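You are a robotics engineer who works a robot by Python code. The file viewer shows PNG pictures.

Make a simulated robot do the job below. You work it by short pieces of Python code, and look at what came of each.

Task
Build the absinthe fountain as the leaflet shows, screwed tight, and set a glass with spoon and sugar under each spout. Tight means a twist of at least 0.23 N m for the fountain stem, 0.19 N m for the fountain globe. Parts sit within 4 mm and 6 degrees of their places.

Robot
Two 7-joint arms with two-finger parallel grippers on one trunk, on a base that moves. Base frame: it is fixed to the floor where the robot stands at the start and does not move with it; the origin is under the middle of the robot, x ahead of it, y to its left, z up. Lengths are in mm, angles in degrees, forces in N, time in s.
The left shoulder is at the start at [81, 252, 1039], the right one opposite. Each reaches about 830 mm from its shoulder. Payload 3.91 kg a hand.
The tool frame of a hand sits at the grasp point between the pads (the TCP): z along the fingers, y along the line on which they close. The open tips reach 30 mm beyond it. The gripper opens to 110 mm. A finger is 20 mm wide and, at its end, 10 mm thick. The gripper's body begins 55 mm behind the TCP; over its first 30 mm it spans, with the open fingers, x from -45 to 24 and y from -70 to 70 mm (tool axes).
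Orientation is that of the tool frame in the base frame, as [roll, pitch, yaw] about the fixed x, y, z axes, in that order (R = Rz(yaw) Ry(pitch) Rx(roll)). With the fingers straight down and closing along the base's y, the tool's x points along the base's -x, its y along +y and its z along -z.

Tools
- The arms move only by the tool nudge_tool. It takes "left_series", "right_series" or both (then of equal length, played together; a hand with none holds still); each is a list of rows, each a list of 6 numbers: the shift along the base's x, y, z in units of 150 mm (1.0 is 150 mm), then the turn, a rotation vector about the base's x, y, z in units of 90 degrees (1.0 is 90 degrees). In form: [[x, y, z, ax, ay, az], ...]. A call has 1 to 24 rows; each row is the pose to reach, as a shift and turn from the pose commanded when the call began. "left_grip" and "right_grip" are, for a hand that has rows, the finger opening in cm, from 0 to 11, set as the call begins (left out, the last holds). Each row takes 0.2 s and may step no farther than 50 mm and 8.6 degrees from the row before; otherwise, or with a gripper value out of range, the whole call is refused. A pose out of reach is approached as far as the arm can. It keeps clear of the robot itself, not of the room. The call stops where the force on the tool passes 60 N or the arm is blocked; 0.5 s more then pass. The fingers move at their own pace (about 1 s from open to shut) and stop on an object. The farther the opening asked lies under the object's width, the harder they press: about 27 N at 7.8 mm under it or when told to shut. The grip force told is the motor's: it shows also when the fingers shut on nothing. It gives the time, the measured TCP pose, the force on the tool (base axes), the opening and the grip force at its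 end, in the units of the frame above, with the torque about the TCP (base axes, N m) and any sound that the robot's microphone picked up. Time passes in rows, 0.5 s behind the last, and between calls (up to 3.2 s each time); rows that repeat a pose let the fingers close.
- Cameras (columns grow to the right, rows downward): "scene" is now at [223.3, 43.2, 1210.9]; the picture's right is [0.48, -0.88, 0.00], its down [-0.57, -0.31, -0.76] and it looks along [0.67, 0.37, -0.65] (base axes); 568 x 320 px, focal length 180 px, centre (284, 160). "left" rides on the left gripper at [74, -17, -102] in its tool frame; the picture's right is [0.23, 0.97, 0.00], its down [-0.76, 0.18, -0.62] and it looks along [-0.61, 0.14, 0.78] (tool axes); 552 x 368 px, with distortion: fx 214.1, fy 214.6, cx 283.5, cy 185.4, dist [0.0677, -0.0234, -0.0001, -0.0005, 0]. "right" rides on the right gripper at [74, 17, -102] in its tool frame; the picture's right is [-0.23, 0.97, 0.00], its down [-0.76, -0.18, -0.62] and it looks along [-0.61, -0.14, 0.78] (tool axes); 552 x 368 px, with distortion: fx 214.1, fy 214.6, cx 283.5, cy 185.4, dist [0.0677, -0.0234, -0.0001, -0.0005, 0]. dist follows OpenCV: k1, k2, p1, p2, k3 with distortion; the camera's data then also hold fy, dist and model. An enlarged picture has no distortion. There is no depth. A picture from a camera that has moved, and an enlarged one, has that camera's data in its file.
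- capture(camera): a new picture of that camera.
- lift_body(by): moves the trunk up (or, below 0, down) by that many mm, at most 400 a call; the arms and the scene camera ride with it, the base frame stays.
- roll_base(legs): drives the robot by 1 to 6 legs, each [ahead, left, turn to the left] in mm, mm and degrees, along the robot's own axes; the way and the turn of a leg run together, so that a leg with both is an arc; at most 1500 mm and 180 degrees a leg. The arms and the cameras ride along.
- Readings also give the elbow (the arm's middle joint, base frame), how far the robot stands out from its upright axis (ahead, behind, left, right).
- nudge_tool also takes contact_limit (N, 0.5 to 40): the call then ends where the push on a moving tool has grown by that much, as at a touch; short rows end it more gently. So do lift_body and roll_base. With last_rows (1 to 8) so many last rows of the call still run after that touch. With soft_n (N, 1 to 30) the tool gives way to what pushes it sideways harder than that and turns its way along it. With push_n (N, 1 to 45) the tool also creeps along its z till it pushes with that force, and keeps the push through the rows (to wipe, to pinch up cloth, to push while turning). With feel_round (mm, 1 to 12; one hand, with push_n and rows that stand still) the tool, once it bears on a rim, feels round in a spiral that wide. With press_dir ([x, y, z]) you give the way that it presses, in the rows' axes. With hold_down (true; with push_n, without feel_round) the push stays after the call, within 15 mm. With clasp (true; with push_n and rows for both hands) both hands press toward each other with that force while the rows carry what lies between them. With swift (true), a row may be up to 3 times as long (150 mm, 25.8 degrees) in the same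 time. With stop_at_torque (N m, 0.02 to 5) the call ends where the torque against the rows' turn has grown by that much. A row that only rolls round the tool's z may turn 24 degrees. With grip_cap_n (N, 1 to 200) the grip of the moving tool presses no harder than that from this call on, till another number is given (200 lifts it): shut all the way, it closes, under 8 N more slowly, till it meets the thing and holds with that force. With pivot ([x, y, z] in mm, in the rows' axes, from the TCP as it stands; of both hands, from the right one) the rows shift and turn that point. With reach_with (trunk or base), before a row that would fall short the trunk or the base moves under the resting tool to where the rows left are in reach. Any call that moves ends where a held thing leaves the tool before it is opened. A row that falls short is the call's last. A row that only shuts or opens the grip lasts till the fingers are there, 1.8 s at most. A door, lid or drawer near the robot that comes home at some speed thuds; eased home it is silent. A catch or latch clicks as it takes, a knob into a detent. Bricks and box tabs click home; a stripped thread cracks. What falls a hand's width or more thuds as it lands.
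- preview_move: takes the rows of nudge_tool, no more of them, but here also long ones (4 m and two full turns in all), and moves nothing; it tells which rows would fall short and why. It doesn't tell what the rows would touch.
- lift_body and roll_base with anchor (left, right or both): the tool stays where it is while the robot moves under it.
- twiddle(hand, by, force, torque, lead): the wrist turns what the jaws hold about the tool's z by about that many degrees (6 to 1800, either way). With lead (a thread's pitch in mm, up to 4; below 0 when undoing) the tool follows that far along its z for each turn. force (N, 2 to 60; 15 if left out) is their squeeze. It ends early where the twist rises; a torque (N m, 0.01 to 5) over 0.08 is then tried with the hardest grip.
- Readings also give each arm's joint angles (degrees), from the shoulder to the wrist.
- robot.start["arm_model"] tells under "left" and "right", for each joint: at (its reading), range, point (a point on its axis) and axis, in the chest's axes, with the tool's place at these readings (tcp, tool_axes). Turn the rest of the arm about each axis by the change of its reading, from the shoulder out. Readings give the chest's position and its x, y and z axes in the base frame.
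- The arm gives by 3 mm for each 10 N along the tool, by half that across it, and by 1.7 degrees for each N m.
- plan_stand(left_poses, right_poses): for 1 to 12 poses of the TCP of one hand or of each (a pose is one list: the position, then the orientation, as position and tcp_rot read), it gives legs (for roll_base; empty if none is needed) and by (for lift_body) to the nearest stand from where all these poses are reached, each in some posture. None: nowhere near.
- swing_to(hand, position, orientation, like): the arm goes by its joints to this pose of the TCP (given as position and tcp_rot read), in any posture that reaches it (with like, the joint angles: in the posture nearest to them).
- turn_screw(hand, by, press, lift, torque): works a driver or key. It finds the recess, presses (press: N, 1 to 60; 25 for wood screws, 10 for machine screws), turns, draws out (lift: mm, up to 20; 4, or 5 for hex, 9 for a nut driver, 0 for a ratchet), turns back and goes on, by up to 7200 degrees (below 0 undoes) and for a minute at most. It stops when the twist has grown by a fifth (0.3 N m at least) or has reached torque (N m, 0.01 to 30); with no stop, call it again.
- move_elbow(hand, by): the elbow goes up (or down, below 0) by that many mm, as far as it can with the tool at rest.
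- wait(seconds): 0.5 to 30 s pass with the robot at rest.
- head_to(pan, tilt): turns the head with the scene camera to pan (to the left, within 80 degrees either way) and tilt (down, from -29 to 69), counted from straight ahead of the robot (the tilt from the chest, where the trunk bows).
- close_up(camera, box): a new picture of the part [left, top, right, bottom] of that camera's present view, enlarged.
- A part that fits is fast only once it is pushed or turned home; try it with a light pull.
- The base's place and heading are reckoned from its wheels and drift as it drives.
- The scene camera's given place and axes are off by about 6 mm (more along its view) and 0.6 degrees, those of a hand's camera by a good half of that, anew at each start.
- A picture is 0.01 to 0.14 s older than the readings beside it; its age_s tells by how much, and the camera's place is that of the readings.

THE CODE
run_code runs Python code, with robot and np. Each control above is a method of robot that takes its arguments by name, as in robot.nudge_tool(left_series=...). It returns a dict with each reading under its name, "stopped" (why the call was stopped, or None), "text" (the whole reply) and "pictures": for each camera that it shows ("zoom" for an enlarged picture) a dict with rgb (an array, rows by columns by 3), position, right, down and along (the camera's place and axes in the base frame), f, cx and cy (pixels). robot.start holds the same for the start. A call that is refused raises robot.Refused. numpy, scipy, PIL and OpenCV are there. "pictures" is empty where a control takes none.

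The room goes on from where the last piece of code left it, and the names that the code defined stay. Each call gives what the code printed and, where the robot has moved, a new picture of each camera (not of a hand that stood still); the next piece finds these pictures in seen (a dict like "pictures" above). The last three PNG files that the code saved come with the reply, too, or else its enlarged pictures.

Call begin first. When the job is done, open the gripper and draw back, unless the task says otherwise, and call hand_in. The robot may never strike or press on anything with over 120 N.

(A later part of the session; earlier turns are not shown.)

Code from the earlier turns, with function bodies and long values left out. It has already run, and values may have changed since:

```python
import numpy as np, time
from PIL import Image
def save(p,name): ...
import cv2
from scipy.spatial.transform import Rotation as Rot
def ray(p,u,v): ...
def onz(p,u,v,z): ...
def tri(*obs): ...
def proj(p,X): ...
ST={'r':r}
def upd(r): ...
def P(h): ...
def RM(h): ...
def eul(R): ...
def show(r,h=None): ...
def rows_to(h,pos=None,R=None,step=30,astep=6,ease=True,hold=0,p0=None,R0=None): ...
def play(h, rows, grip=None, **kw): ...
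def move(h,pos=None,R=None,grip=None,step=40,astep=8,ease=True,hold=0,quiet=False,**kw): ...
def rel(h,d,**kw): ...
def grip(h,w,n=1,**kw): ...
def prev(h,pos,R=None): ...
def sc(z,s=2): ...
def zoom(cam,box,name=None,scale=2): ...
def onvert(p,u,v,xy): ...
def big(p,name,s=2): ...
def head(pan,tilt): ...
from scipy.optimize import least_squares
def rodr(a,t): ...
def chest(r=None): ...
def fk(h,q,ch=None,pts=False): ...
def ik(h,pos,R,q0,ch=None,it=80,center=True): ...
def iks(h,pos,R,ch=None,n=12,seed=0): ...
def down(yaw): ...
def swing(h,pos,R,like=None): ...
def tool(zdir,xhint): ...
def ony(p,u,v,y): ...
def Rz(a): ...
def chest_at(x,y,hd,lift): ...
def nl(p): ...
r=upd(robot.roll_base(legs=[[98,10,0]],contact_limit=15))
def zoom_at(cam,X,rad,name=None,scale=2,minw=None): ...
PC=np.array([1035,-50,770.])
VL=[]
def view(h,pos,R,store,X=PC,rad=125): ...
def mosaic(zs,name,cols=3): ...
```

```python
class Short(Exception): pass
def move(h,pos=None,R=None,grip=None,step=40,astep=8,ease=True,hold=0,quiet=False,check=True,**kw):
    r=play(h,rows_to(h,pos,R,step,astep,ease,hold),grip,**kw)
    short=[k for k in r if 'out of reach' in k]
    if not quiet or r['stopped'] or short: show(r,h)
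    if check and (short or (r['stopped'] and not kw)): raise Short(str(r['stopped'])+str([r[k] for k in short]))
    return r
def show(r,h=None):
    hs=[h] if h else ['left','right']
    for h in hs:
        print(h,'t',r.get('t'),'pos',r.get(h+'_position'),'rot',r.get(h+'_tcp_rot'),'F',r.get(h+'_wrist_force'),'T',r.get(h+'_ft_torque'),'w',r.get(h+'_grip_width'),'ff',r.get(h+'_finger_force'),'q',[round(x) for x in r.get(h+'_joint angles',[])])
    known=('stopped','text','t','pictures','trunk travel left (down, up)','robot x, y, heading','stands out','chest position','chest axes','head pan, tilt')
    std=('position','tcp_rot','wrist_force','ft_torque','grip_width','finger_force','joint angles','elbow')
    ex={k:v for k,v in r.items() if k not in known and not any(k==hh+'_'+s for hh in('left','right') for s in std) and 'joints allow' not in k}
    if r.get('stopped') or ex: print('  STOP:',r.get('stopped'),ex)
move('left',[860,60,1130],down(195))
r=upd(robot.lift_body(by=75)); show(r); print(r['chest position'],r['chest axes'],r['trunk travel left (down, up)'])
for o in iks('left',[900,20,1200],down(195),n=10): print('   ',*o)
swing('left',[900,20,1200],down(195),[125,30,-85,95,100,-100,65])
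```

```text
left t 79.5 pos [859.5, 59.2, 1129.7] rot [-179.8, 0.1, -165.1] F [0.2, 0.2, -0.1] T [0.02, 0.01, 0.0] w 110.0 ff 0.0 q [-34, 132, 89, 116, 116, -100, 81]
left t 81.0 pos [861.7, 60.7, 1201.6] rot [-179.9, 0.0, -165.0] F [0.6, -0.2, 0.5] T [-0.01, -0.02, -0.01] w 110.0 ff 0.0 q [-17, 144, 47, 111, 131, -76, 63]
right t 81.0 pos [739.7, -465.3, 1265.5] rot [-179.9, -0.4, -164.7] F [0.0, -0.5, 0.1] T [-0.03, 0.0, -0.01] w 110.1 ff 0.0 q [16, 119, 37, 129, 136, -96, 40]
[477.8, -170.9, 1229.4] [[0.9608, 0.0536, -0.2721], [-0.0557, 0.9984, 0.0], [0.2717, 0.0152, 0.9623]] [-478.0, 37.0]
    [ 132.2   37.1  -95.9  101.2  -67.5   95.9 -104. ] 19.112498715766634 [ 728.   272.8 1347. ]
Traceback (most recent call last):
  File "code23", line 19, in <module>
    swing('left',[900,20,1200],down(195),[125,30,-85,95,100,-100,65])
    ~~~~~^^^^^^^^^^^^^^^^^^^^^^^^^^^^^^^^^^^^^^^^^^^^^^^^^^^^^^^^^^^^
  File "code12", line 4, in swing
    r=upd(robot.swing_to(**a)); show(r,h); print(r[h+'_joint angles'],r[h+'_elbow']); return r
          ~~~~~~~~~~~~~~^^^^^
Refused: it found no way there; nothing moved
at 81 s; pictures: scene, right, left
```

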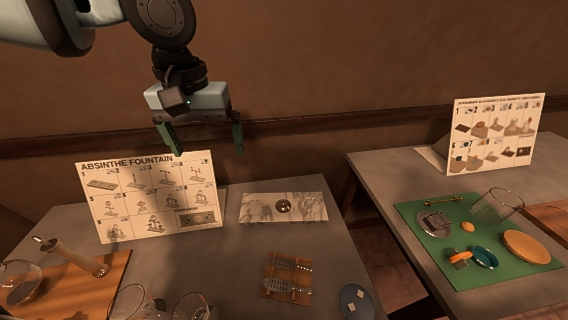

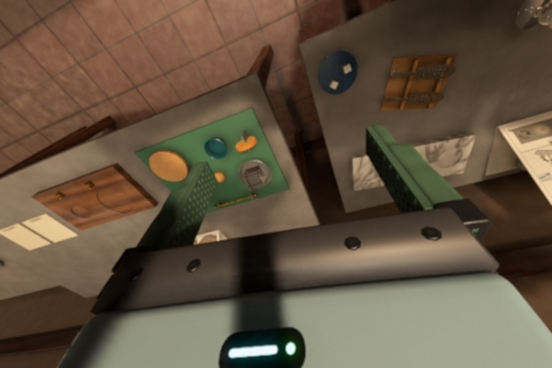

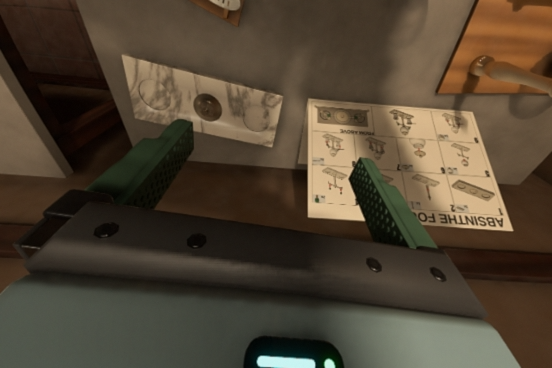

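```python
move('left',[740,300,1180],down(195))
for o in iks('left',[760,270,1160],down(195),n=14): print('   ',*o)
print(ik('left',np.array([760,270,1160.]),down(195),[120,70,-80,110,105,-100,60]))
```

```text
left t 83.5 pos [738.0, 299.6, 1182.4] rot [-180.0, 0.5, -165.0] F [0.1, 0.3, 0.1] T [0.0, 0.01, 0.0] w 110.0 ff 0.0 q [15, 89, 31, 121, 105, -116, 46]
    [ 24.  115.5   0.2 123.  116.1 -83.7  41.6] 20.958225186411298 [ 473.5  383.1 1370.8]
    [ 106.8   86.2  -66.7  123.   103.9 -110.2   51.2] 4.838880681987774 [ 512.   415.2 1237.3]
    [ 106.5   86.2  -66.4  123.1  -76.1  110.2 -128.8] 4.8232635821051275 [ 511.9  415.2 1237.2]
(array([ 110.1,   86.3,  -70.2,  123. ,  104. , -109.9,   51.1]), np.float64(2.3966468319052345e-13), np.float64(5.08429019666589))
at 84 s; pictures: scene, left
```

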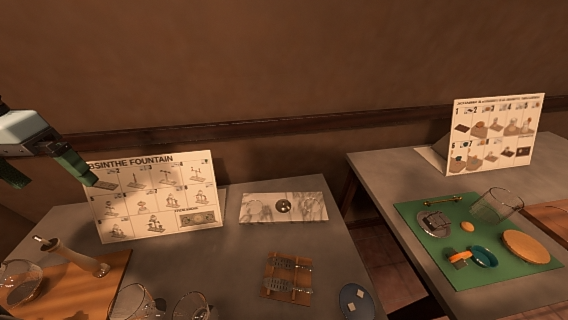

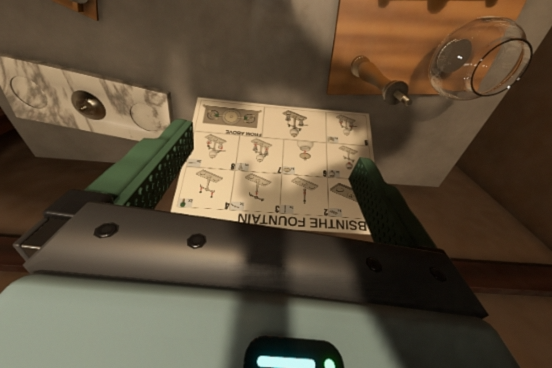

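```python
swing('left',[790,230,1150],down(195),[120,72,-80,118,103,-107,55])
move('left',[900,20,1130],down(195))
VL=[]
view('left',[960,-50,1080],down(195),VL)
view('left',[1000,-50,950],down(195),VL)
view('left',[1000,-70,980],down(255),VL)
view('left',[1000,-50,1000],down(300),VL)
view('left',[1000,-30,980],down(200),VL)
view('left',[1000,-20,1000],down(125),VL)
mosaic(VL,'a.png')
```

```text
left t 87.8 pos [789.7, 229.8, 1151.1] rot [-179.9, -0.2, -164.8] F [0.0, -0.5, -0.2] T [0.04, 0.01, 0.0] w 110.0 ff 0.1 q [114, 79, -76, 122, 104, -107, 58]
[113.6, 78.7, -75.9, 122.4, 103.6, -107.1, 58.0] [555.8, 408.5, 1243.5]
left t 90.0 pos [899.9, 20.4, 1127.9] rot [180.0, 0.1, -165.3] F [0.5, 0.6, 0.2] T [-0.02, -0.03, -0.01] w 110.0 ff 0.1 q [112, 38, -81, 106, 98, -101, 80]
[ 960.8  -50.1 1078.7] [ 179.8   -0.1 -164.7] [107.9, 23.6, -85.3, 88.7, 91.9, -95.8, 77.3]
[999.4 -49.1 952.7] [-179.8    0.2 -165.3] [97.0, 19.4, -90.7, 76.6, 82.8, -84.4, 69.2]
[999.7 -70.  979.5] [ 180.     0.  -105.1] [98.4, 16.6, -88.2, 75.6, 83.3, -87.9, 130.7]
[ 999.4  -51.8 1000.5] [179.9  -0.1 -60. ] [88.6, 17.1, -68.7, 77.6, 70.3, -101.5, 172.3]
[1001.   -28.7  979.8] [-179.9    0.1 -159.9] [90.6, 21.2, -75.7, 78.4, 74.4, -95.4, 71.6]
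[1000.6  -20.3  999.3] [179.8   0.1 125.2] [95.4, 23.3, -79.6, 80.1, 79.3, -94.4, -2.5]
at 109 s; pictures: scene, left, a.png
```

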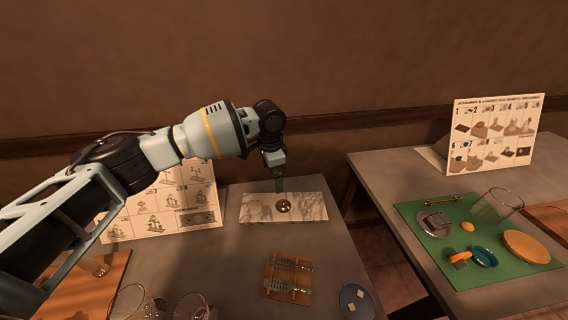

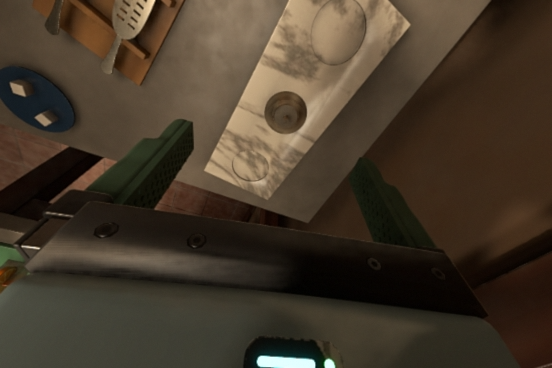

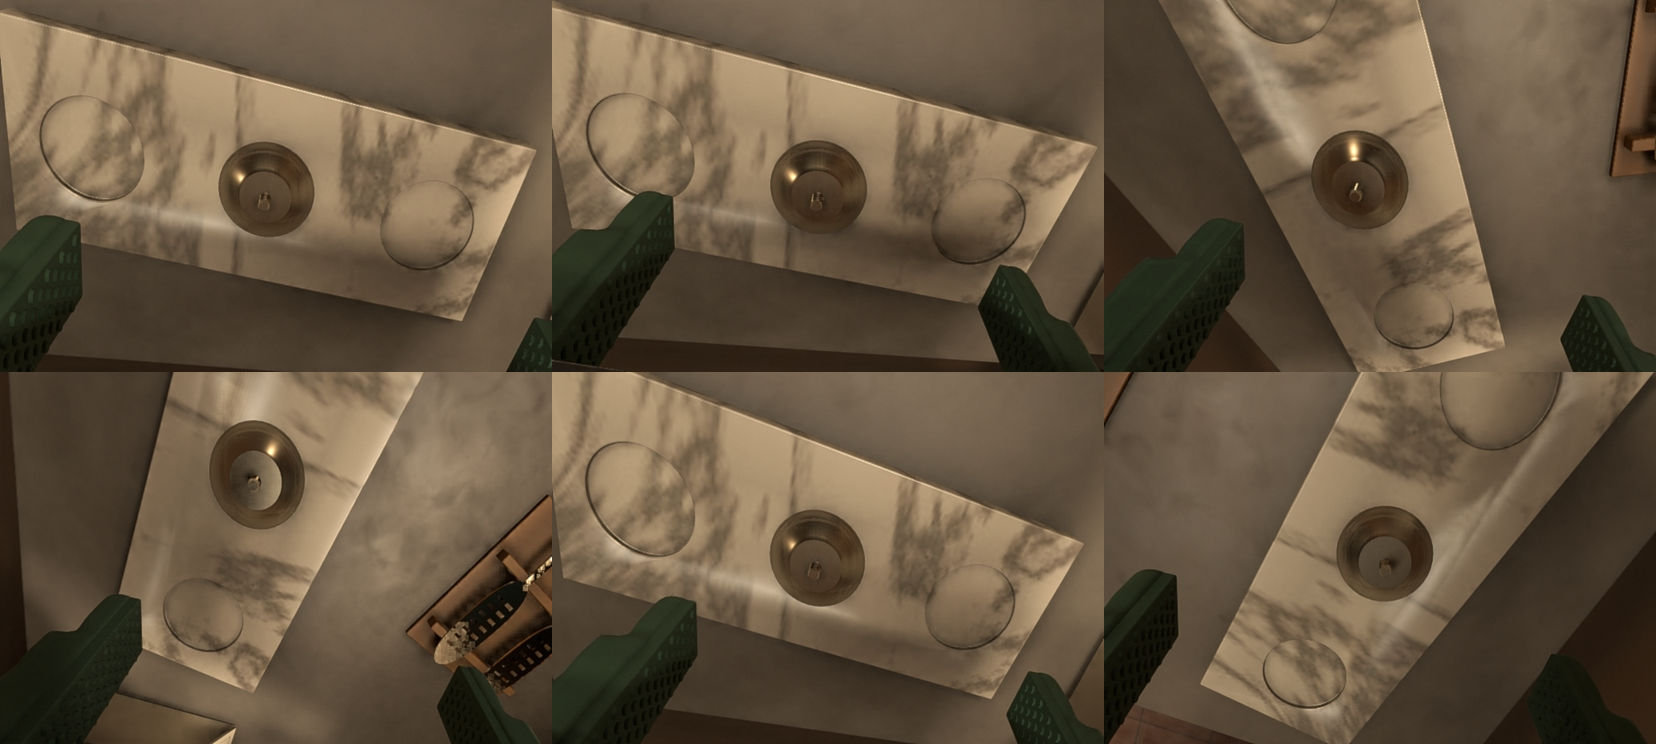

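```python
view('left',[1010,-40,970],down(50),VL)
move('left',[980,-50,1000],down(195),quiet=True)
view('left',[980,-140,950],tool([0.1,0.45,-0.85],[-1,-0.2,0]),VL)
view('left',[920,-85,920],tool([0.6,0.15,-0.8],[-1,-0.25,0]),VL)
view('left',[960,-30,900],tool([0.5,-0.25,-0.8],[-1,0.2,0]),VL)
view('left',[1020,-50,880],down(195),VL)
mosaic(VL[6:],'a.png')
move('left',[960,-30,1050],down(195))
```

```text
[1008.3  -41.1  970.7] [-179.9   -0.1   49.9] [95.8, 19.5, -84.9, 74.9, 80.5, -89.3, -78.2]
[ 979.5 -139.1  950.1] [ 153.5    9.8 -173.5] [94.0, -5.6, -92.2, 61.9, 62.9, -106.0, 72.5]
[920.6 -87.3 918.9] [ 179.9   37.6 -165.8] [89.0, 20.6, -99.8, 111.3, 33.3, -92.1, 106.7]
[959.5 -27.8 901.6] [-167.6   33.2  175.6] [91.0, 39.7, -101.7, 109.2, 41.3, -51.5, 76.5]
[1020.3  -49.4  880.6] [-179.8   -0.1 -165.1] [93.3, 13.8, -97.5, 63.5, 83.9, -75.3, 62.8]
left t 131.1 pos [961.9, -31.1, 1051.0] rot [-179.8, 0.2, -164.7] F [-0.1, -0.1, -0.4] T [0.0, 0.01, 0.02] w 110.0 ff 0.0 q [109, 27, -92, 91, 93, -90, 76]
at 131 s; pictures: scene, left, a.png
```

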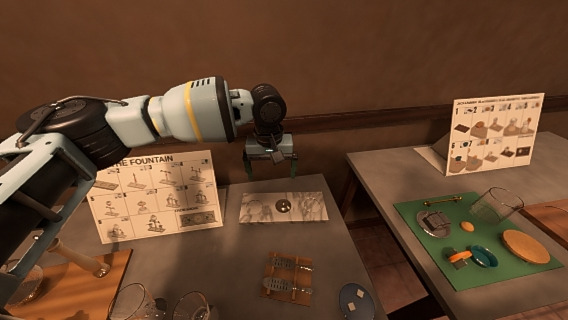

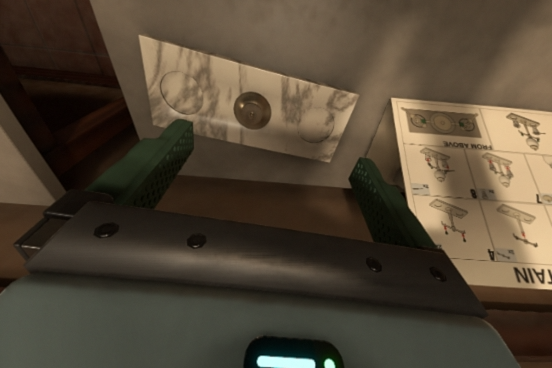

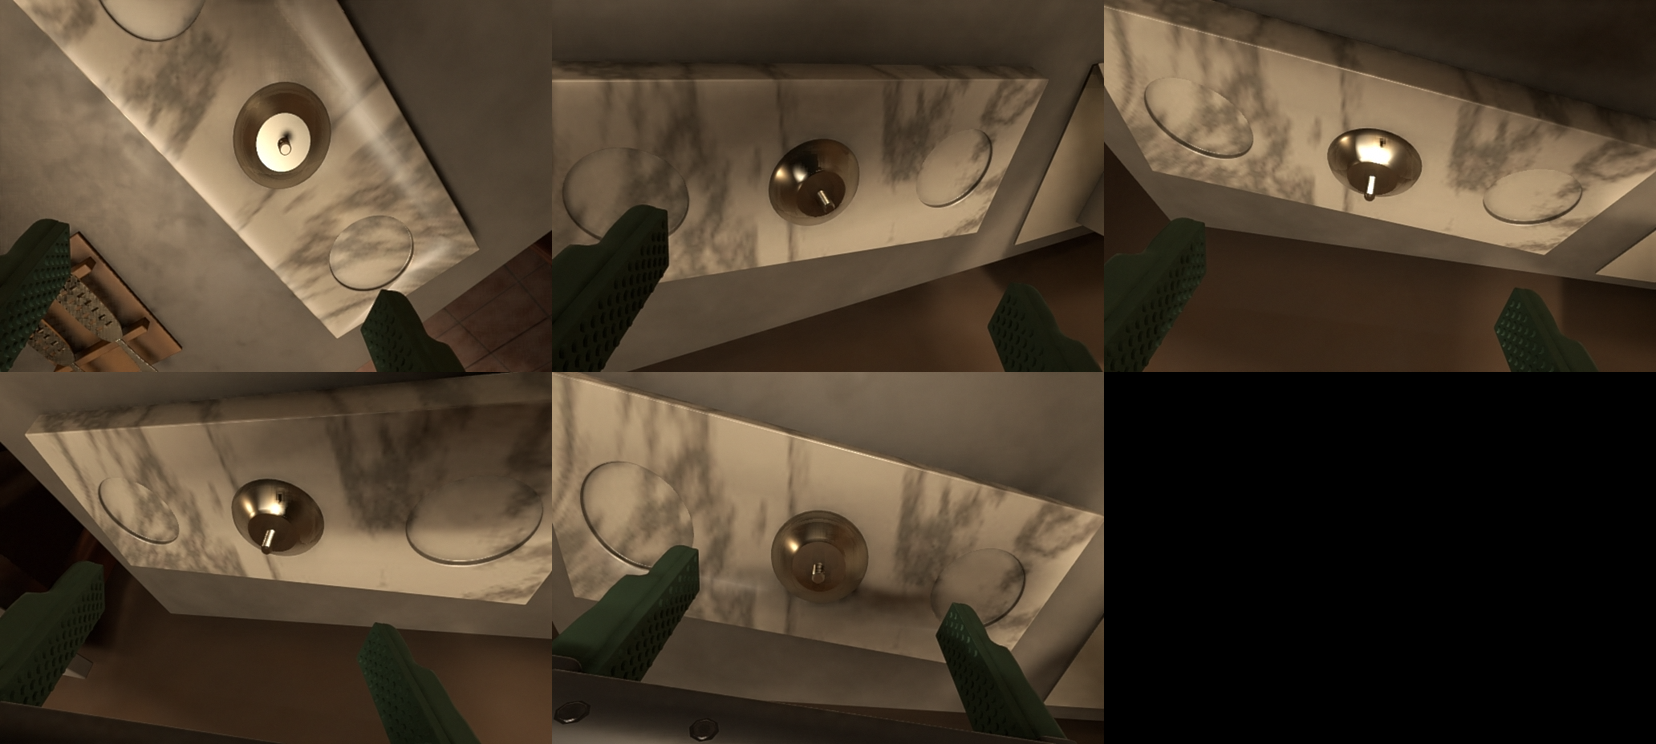

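```python
CAL={'left':np.zeros(6),'right':np.zeros(6),'scene':np.zeros(6)}
def fix(z,d=None,extra=None):
    raw=z.get('raw') or {k:np.array(z[k],float) for k in ('position','right','down','along')}
    d=CAL[z['cam']] if d is None else d
    Rn=np.c_[raw['right'],raw['down'],raw['along']]; U,_,Vt=np.linalg.svd(Rn); Rn=U@Vt
    pos=raw['position']+Rn@d[:3]; Rt=Rn@Rot.from_rotvec(np.radians(d[3:6])).as_matrix()
    if extra is not None:
        Re=Rot.from_rotvec(np.radians(extra[3:])).as_matrix(); pos=pos+extra[:3]; Rt=Re@Rt
    q=dict(z); q.update(raw=raw,position=pos,right=Rt[:,0],down=Rt[:,1],along=Rt[:,2]); return q
def ortho(z,c,ex,ey,w,h,res):
    # image of the plane through c; columns along ex, rows along ey
    us=(np.arange(int(w/res))-int(w/res)/2)*res; vs=(np.arange(int(h/res))-int(h/res)/2)*res
    G=np.array(c)[None,None]+us[None,:,None]*np.array(ex)+vs[:,None,None]*np.array(ey)
    uv=proj(z,G.reshape(-1,3)).reshape(len(vs),len(us),2).astype(np.float32)
    return cv2.remap(z['rgb'],uv[...,0],uv[...,1],cv2.INTER_CUBIC),G
def hp(im):
    g=np.log(cv2.cvtColor(im,cv2.COLOR_RGB2GRAY).astype(np.float32)+5); return cv2.GaussianBlur(g,(0,0),1.5)-cv2.GaussianBlur(g,(0,0),10)
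def pax(a): a=np.radians(a); return np.array([np.cos(a),np.sin(a),0]),np.array([-np.sin(a),np.cos(a),0])
def match_plate(views,ref,c,ang,srch,res=0.4,thr=0.75,ps=30):
    fw,lf=pax(ang); Rimg,G=ortho(fix(ref),c,-lf,-fw,420,220,res); Rh=hp(Rimg); obs=[]; pts=[]
    cand=[]
    for i in range(ps+srch,G.shape[0]-ps-srch,25):
        for j in range(ps+srch,G.shape[1]-ps-srch,25):
            d=G[i,j]-c; a,b=d@lf,d@fw
            if abs(a)<158 and abs(b)<54 and np.hypot(a,b)>50 and np.hypot(abs(a)-112,b)>46:
                t=Rh[i-ps:i+ps+1,j-ps:j+ps+1]; gy,gx=np.gradient(t); ev=np.linalg.eigvalsh([[np.mean(gx*gx),np.mean(gx*gy)],[np.mean(gx*gy),np.mean(gy*gy)]])
                if ev[0]>6e-6 and Rimg[i-ps:i+ps+1,j-ps:j+ps+1,0].min()>50: cand.append((i,j))
    for k,v in enumerate(views):
        fv=fix(v); im,_=ortho(fv,c,-lf,-fw,420,220,res); H=hp(im)
        for n,(i,j) in enumerate(cand):
            m=cv2.matchTemplate(H[i-ps-srch:i+ps+srch+1,j-ps-srch:j+ps+srch+1],Rh[i-ps:i+ps+1,j-ps:j+ps+1],cv2.TM_CCOEFF_NORMED)
            a,b=np.unravel_index(m.argmax(),m.shape)
            if m[a,b]<thr or min(a,b)==0 or max(a,b)==2*srch: continue
            ii,jj=i+a-srch,j+b-srch
            if im[ii-ps:ii+ps+1,jj-ps:jj+ps+1,0].min()<35: continue
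            da=0.5*(m[a-1,b]-m[a+1,b])/(m[a-1,b]-2*m[a,b]+m[a+1,b]); db=0.5*(m[a,b-1]-m[a,b+1])/(m[a,b-1]-2*m[a,b]+m[a,b+1])
            X=G[ii,jj]-fw*da*res-lf*db*res; obs.append((k,n,*proj(fv,X)[0]))
    return np.array(obs),np.array([G[i,j] for i,j in cand])
ims=[ortho(fix(v),PC,-pax(15)[1],-pax(15)[0],420,220,0.8)[0] for v in VL]
mosaic(ims,'a.png')
```

```text
at 131 s; pictures: a.png
```

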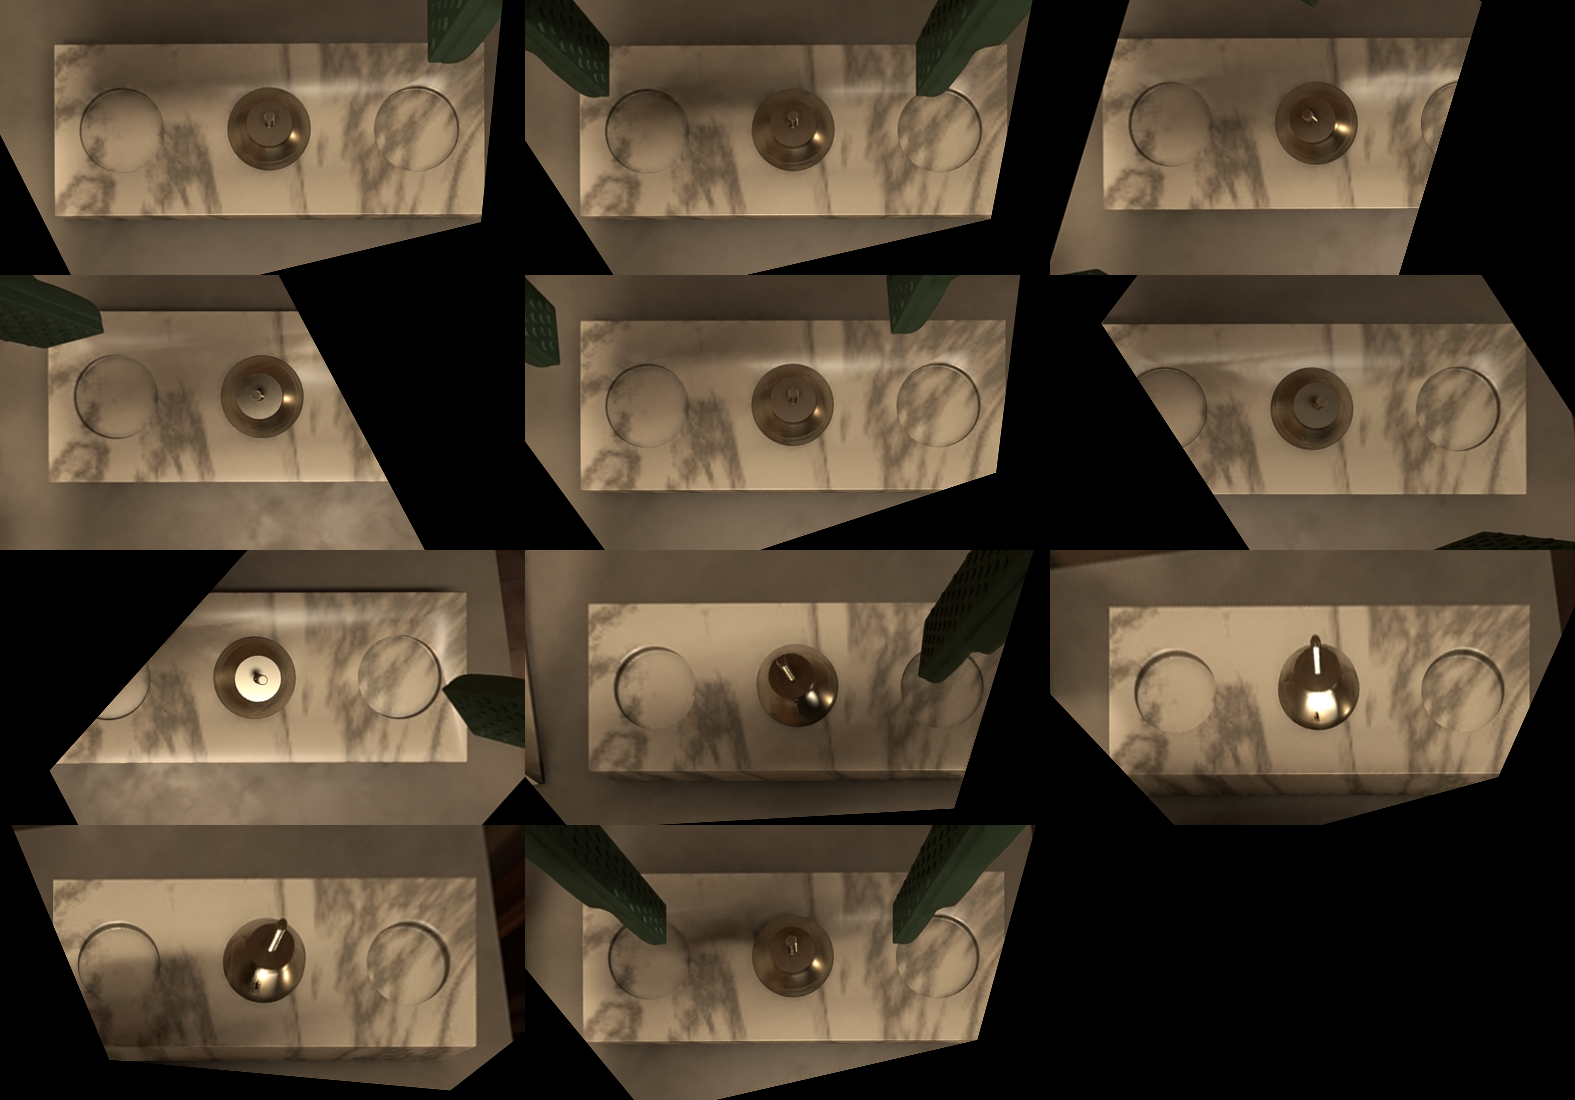

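```python
def calib(views,ref,c,ang,cams,srch=45,iters=2,sp=0.25,sr=0.08,fixz=False):
    c=np.array(c,float)
    for it in range(iters):
        obs,pts=match_plate(views,ref,c,ang,srch if it==0 else 12)
        nv=len(views);npt=len(pts);nc=len(cams)
        def unpack(x):
            cal=dict(CAL); 
            for i,cm in enumerate(cams): cal[cm]=x[6*i:6*i+6]
            return cal,x[6*nc],x[6*nc+1:6*nc+1+6*nv].reshape(nv,6),x[6*nc+1+6*nv:].reshape(npt,2)
        def res(x):
            cal,z,ex,xy=unpack(x); out=[]
            for k,v in enumerate(views):
                o=obs[obs[:,0]==k]
                if len(o)==0: continue
                X=np.c_[xy[o[:,1].astype(int)],np.full(len(o),z)]
                out.append(((proj(fix(v,cal[v['cam']],ex[k]),X)-o[:,2:])/0.4).ravel())
            out.append((ex/np.array([sp]*3+[sr]*3)).ravel()); out.append((x[:6*nc]/np.tile([6,6,6,1,1,1],nc)))
            out.append((xy-pts[:,:2]).ravel()/50)
            return np.concatenate(out)
        x0=np.r_[np.concatenate([CAL[cm] for cm in cams]),c[2],np.zeros(6*nv),pts[:,:2].ravel()]
        s=least_squares(res,x0,loss='soft_l1',max_nfev=25)
        cal,z,ex,xy=unpack(s.x)
        for cm in cams: CAL[cm]=cal[cm].copy()
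        c[2]=z; rr=res(s.x)[:2*len(obs)]*0.4
        sd=np.sqrt(np.diag(np.linalg.inv(s.jac.T@s.jac)))[:6*nc+1]
        with np.printoptions(precision=2):
            print('obs',len(obs),'pts',npt,np.bincount(obs[:,0].astype(int)),'med px',np.median(np.abs(rr)),'z',z,{cm:CAL[cm] for cm in cams},'sd',sd)
    with np.printoptions(precision=2): print(ex)
    return c
t0=time.time()
PC=calib(VL,VL[0],[1029,-56,770],15,['left']); print(time.time()-t0)
ims=[ortho(fix(v),PC,-pax(15)[1],-pax(15)[0],420,220,0.8)[0] for v in VL]
mosaic(ims,'a.png')
```

```text
obs 868 pts 106 [106  93  76  58  94  77  77  64  81  74  68] med px 0.13334366744814474 z 763.6481508985761 {'left': array([ 0.61, -0.64,  2.42,  0.13, -0.02,  0.12])} sd [0.82 1.49 2.52 0.08 0.15 0.13 1.46]
obs 705 pts 108 [108  86  65   2  93  60   6  71  76  72  66] med px 0.11672512395544743 z 762.3870694204626 {'left': array([-0.28, -0.13,  2.59,  0.2 ,  0.06,  0.13])} sd [0.94 1.22 1.89 0.08 0.14 0.1  1.22]
[[ 0.05  0.11 -0.81  0.05  0.05 -0.06]
 [-0.2   0.11 -0.38 -0.07  0.03 -0.05]
 [-0.2  -1.57  1.93 -0.48  0.59  0.  ]
 [-0.17 -0.15 -0.04 -0.9   0.46  0.03]
 [-0.33 -0.06  1.66 -0.12  0.04  0.03]
 [ 0.8  -1.37 -0.84 -0.14 -0.55  0.03]
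 [-0.16  0.05 -0.13  0.43  0.17 -0.07]
 [ 0.62 -1.11  2.08  0.06 -0.07 -0.04]
 [ 0.56 -0.22 -0.07 -0.06 -0.01  0.04]
 [ 0.72 -0.02 -1.99 -0.06 -0.22  0.1 ]
 [-0.25 -0.29  1.31 -0.06 -0.02 -0.07]]
39.78079628944397
at 131 s; pictures: a.png
```

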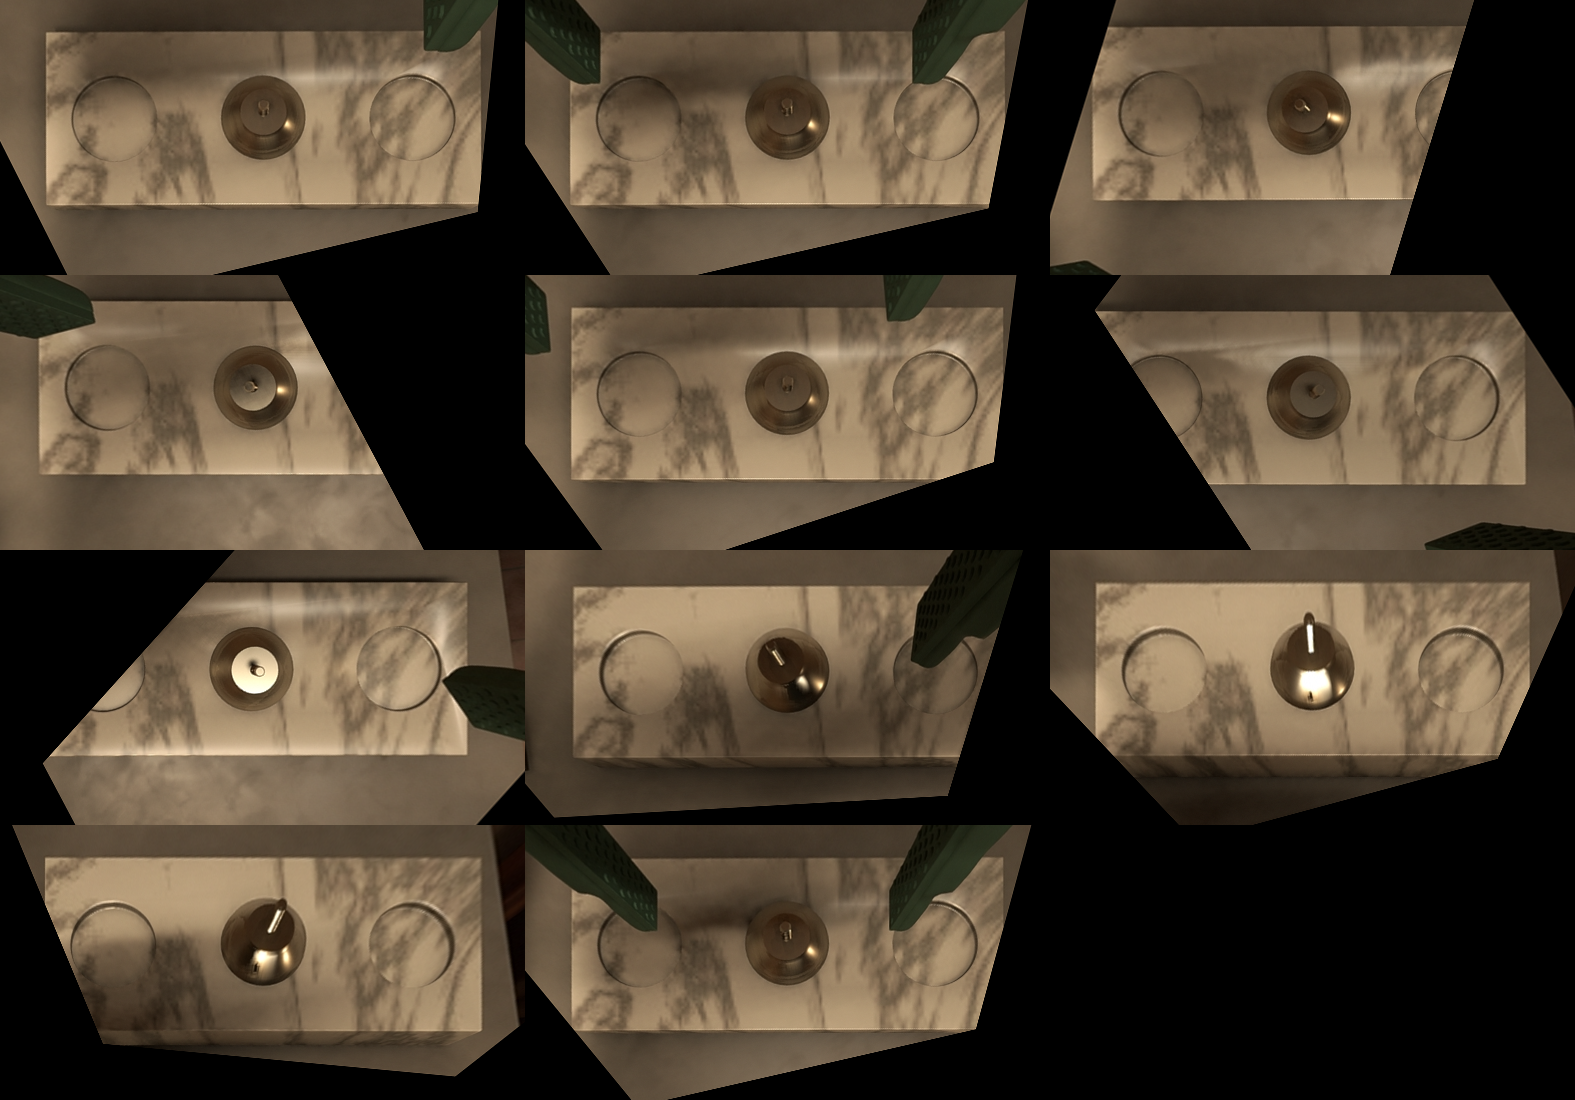

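```python
def gn(res,x0,nrob=0,it=8,k=1.5,eps=1e-4):
    x=np.array(x0,float)
    for i in range(it):
        r=res(x); w=np.ones(len(r))
        if i>=2 and nrob: w[:nrob]=1/np.sqrt(1+(r[:nrob]/k)**2)
        J=np.stack([(res(x+eps*e)-r)/eps for e in np.eye(len(x))],1)*w[:,None]
        H=J.T@J; dx=np.linalg.solve(H+1e-9*np.eye(len(x)),-J.T@(r*w)); x+=dx
        if i>=3 and np.abs(dx).max()<2e-3: break
    return x,np.sqrt(np.diag(np.linalg.inv(H+1e-9*np.eye(len(x)))))
def calib(views,ref,c,ang,cams,srch=45,iters=2,sp=0.3,sr=0.1):
    c=np.array(c,float)
    for it in range(iters):
        obs,pts=match_plate(views,ref,c,ang,srch if it==0 else 20)
        nv=len(views);npt=len(pts);nc=len(cams); O=[obs[obs[:,0]==k] for k in range(nv)]
        def unpack(x):
            cal=dict(CAL); 
            for i,cm in enumerate(cams): cal[cm]=x[6*i:6*i+6]
            return cal,x[6*nc],x[6*nc+1:6*nc+1+6*nv].reshape(nv,6),x[6*nc+1+6*nv:].reshape(npt,2)
        def res(x):
            cal,z,ex,xy=unpack(x); out=[]
            for k,v in enumerate(views):
                o=O[k]
                if len(o)==0: continue
                X=np.c_[xy[o[:,1].astype(int)],np.full(len(o),z)]
                out.append(((proj(fix(v,cal[v['cam']],ex[k]),X)-o[:,2:])/0.4).ravel())
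            out.append((ex/np.array([sp]*3+[sr]*3)).ravel()); out.append((x[:6*nc]/np.tile([6,6,6,1,1,1],nc)))
            out.append((xy-pts[:,:2]).ravel()/200)
            return np.concatenate(out)
        x0=np.r_[np.concatenate([CAL[cm] for cm in cams]),c[2],np.zeros(6*nv),pts[:,:2].ravel()]
        x,sd=gn(res,x0,2*len(obs),it=7)
        cal,z,ex,xy=unpack(x)
        for cm in cams: CAL[cm]=cal[cm].copy()
        c[2]=z; c[:2]+=np.median(xy-pts[:,:2],0); rr=res(x)[:2*len(obs)]*0.4
        with np.printoptions(precision=2):
            print('obs',len(obs),'pts',npt,np.bincount(obs[:,0].astype(int)),'med px',np.median(np.abs(rr)),'z',z,{cm:CAL[cm] for cm in cams},'sd',sd[:6*nc+1])
    with np.printoptions(precision=2): print(ex)
    return c
t0=time.time()
PC=calib(VL,VL[0],[1035,-56,763],15,['left']); print(time.time()-t0,PC)
ims=[ortho(fix(v),PC,-pax(15)[1],-pax(15)[0],420,220,0.8)[0] for v in VL]
mosaic(ims,'a.png')
```

```text
obs 826 pts 102 [102  84  70  51  88  70  70  75  78  70  68] med px 0.11368356569890636 z 761.6880636319308 {'left': array([ 4.57,  0.57,  1.09,  0.04, -0.14,  0.37])} sd [0.38 0.43 0.59 0.05 0.1  0.09 0.5 ]
obs 815 pts 98 [98 82 71 54 88 69 67 74 75 70 67] med px 0.11126046910510468 z 761.4498323389362 {'left': array([ 4.49,  0.62,  1.31,  0.08, -0.12,  0.37])} sd [0.4  0.43 0.59 0.05 0.1  0.09 0.51]
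[[-0.06  0.15 -0.25  0.13  0.1  -0.06]
 [-0.04  0.19 -0.77  0.01  0.05 -0.03]
 [-0.02 -0.24  0.03 -0.05  0.12 -0.07]
 [ 0.04  0.    0.19  0.05  0.04  0.03]
 [-0.12 -0.09  1.07  0.02 -0.03  0.06]
 [-0.28 -0.01  0.11  0.03  0.08  0.04]
 [-0.31 -0.24  0.15 -0.12  0.26 -0.1 ]
 [ 0.42 -0.12 -0.02 -0.01 -0.03 -0.04]
 [ 0.54  0.08 -0.22 -0.11  0.06  0.04]
 [-0.15  0.35 -0.57 -0.08  0.13  0.07]
 [-0.03 -0.08  0.27  0.01 -0.04 -0.07]]
19.120944499969482 [1032.5  -50.4  761.4]
at 131 s; pictures: a.png
```

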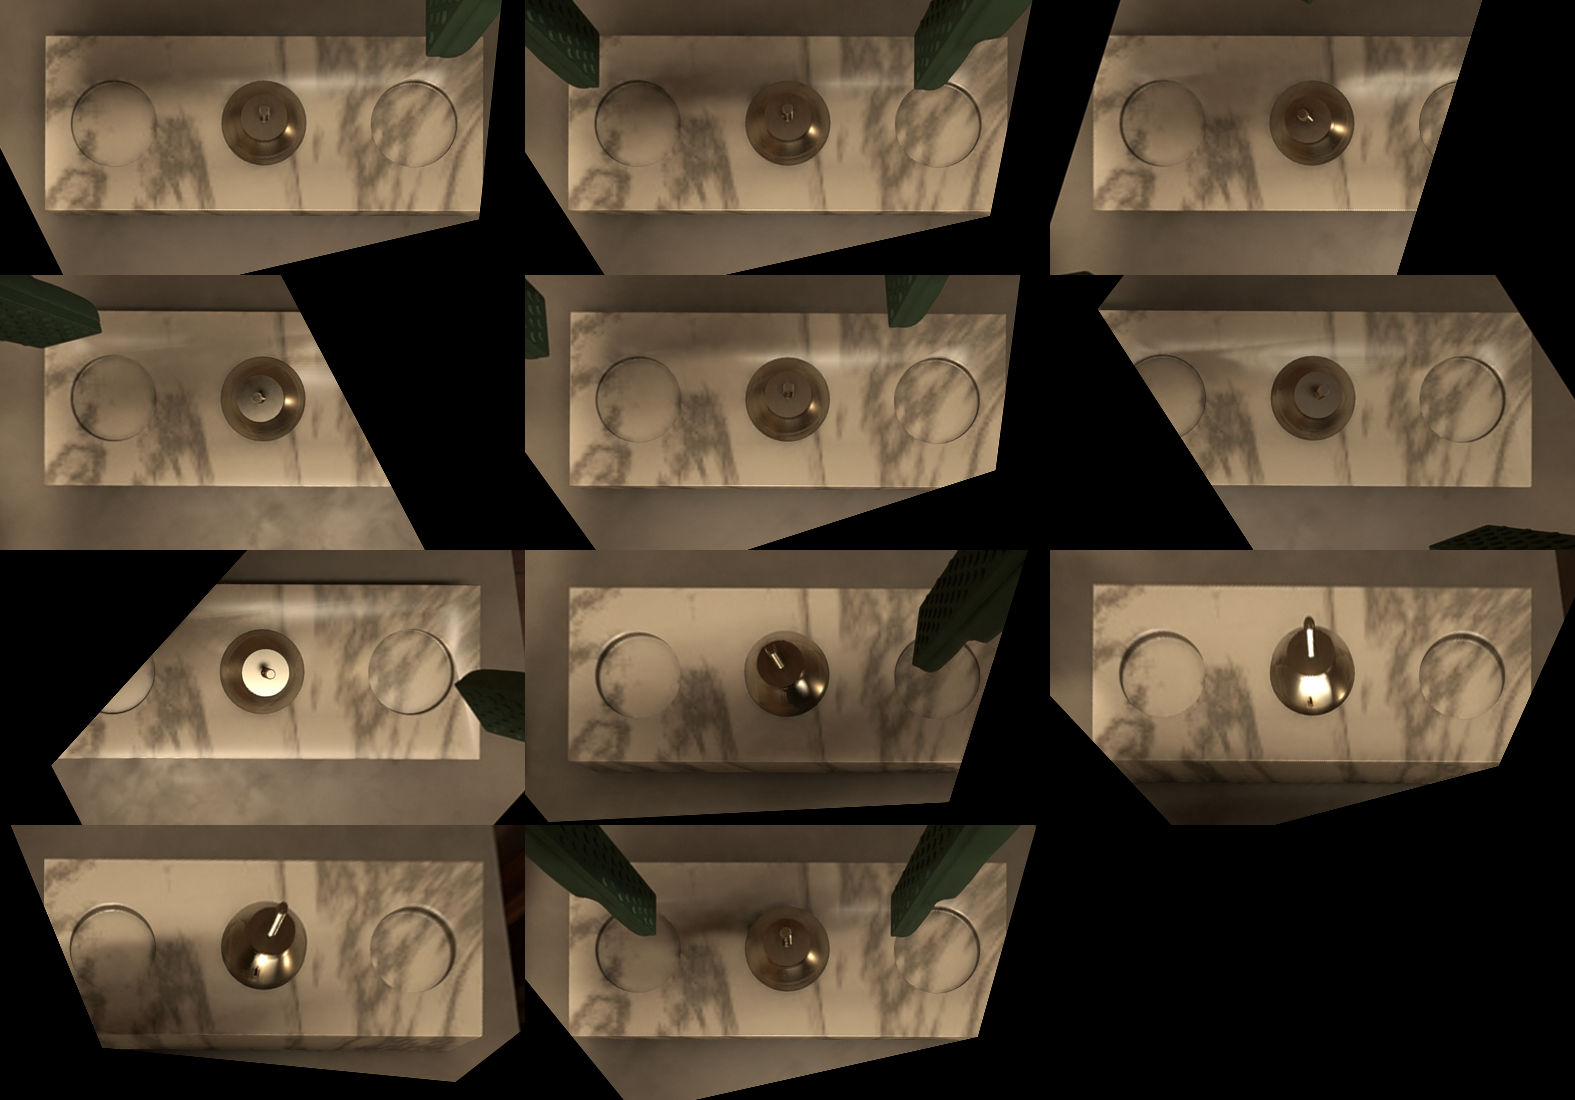

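```python
fw,lf=pax(15.0)
PC=np.array([1043.7,-48.0,761.4])
VS=[]
move('left',[830,130,1100],down(200),quiet=True)
move('left',[800,160,990],tool([0.4,0.15,-0.9],[-1,-0.4,0]))
upd(robot.wait(seconds=0.5))
p=robot.capture(camera='left')['pictures']['left']; big(p,'a.png')
LF1=zoom_at('left',[900,225,805],70,'b.png')
```

```text
left t 134.7 pos [802.4, 160.5, 990.4] rot [-179.4, 25.5, -158.0] F [-0.7, -0.2, 0.4] T [0.0, -0.02, 0.01] w 110.0 ff 0.0 q [100, 74, -99, 144, 52, -83, 92]
at 135 s; pictures: scene, left, a.png, b.png
```

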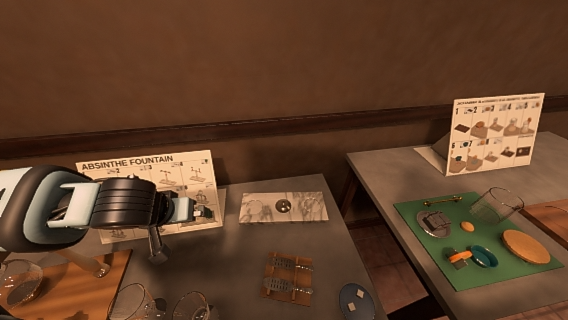

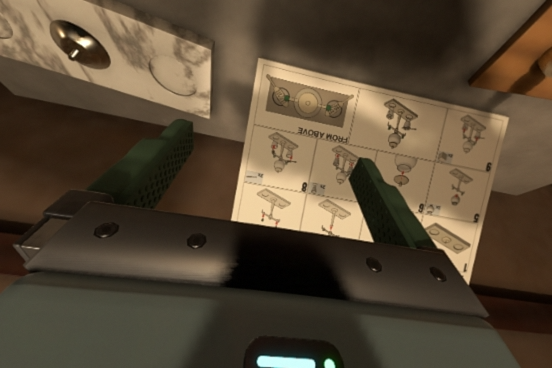

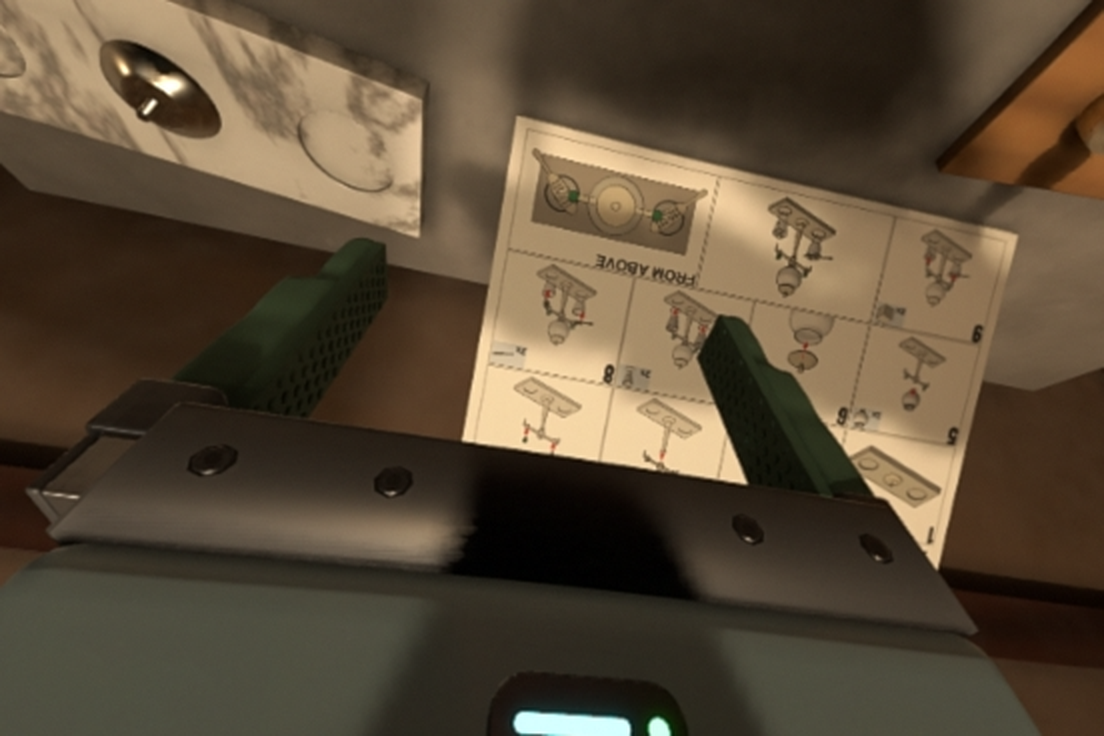

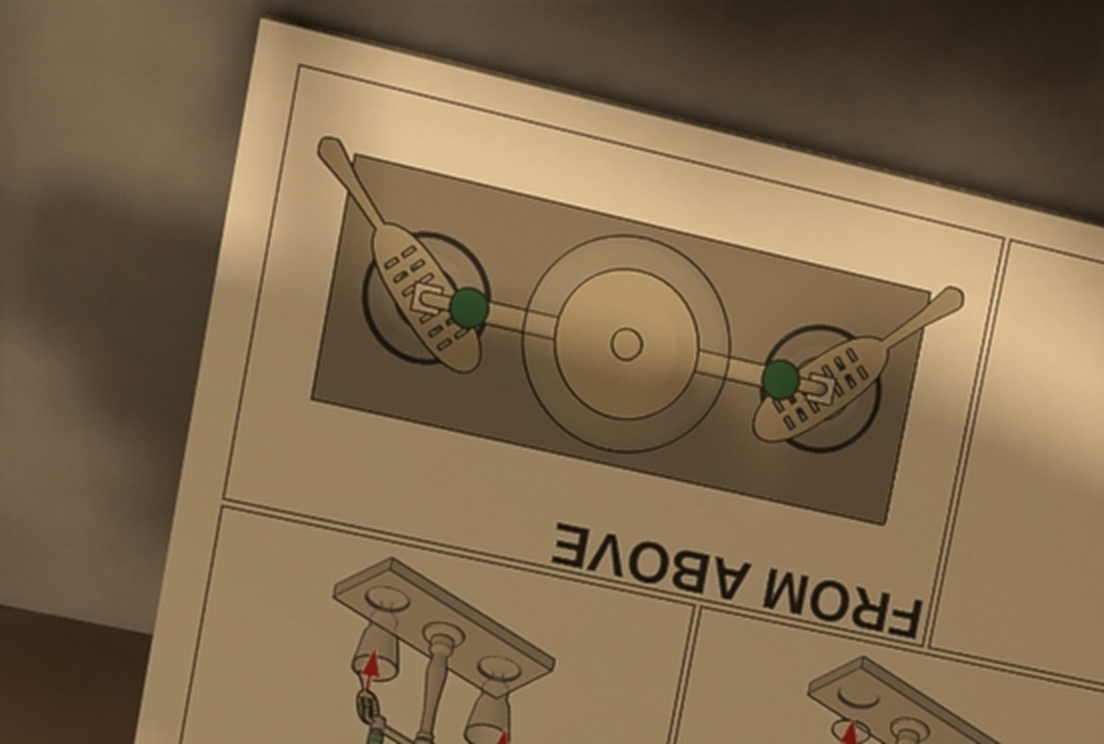

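```python
src=np.float32([[885,525],[312,398],[355,154],[931,293]]) # backleft, backright, frontright, frontleft
s=4; off=np.array([220,100])
dst=np.float32([(np.array(p)+off)*s for p in [(-175,-70),(175,-70),(175,70),(-175,70)]])
Hm=cv2.getPerspectiveTransform(src,dst)
top=cv2.warpPerspective(LF1['rgb'],Hm,(440*s,200*s),flags=cv2.INTER_CUBIC)
top=np.clip(top.astype(float)*1.5,0,255).astype(np.uint8)
for x in (-120,0,120):
    cv2.drawMarker(top,tuple(int(v) for v in (np.array([x,0])+off)*s),(255,0,0),cv2.MARKER_CROSS,14,1)
Image.fromarray(top).save('a.png')
z=zoom('left',[355,85,445,150],None); Image.fromarray(z['rgb'][::-1,::-1]).save('b.png')
z=zoom('left',[245,125,340,190],None); Image.fromarray(z['rgb'][::-1,::-1]).save('c.png')
```

```text
at 135 s; pictures: a.png, b.png, c.png
```

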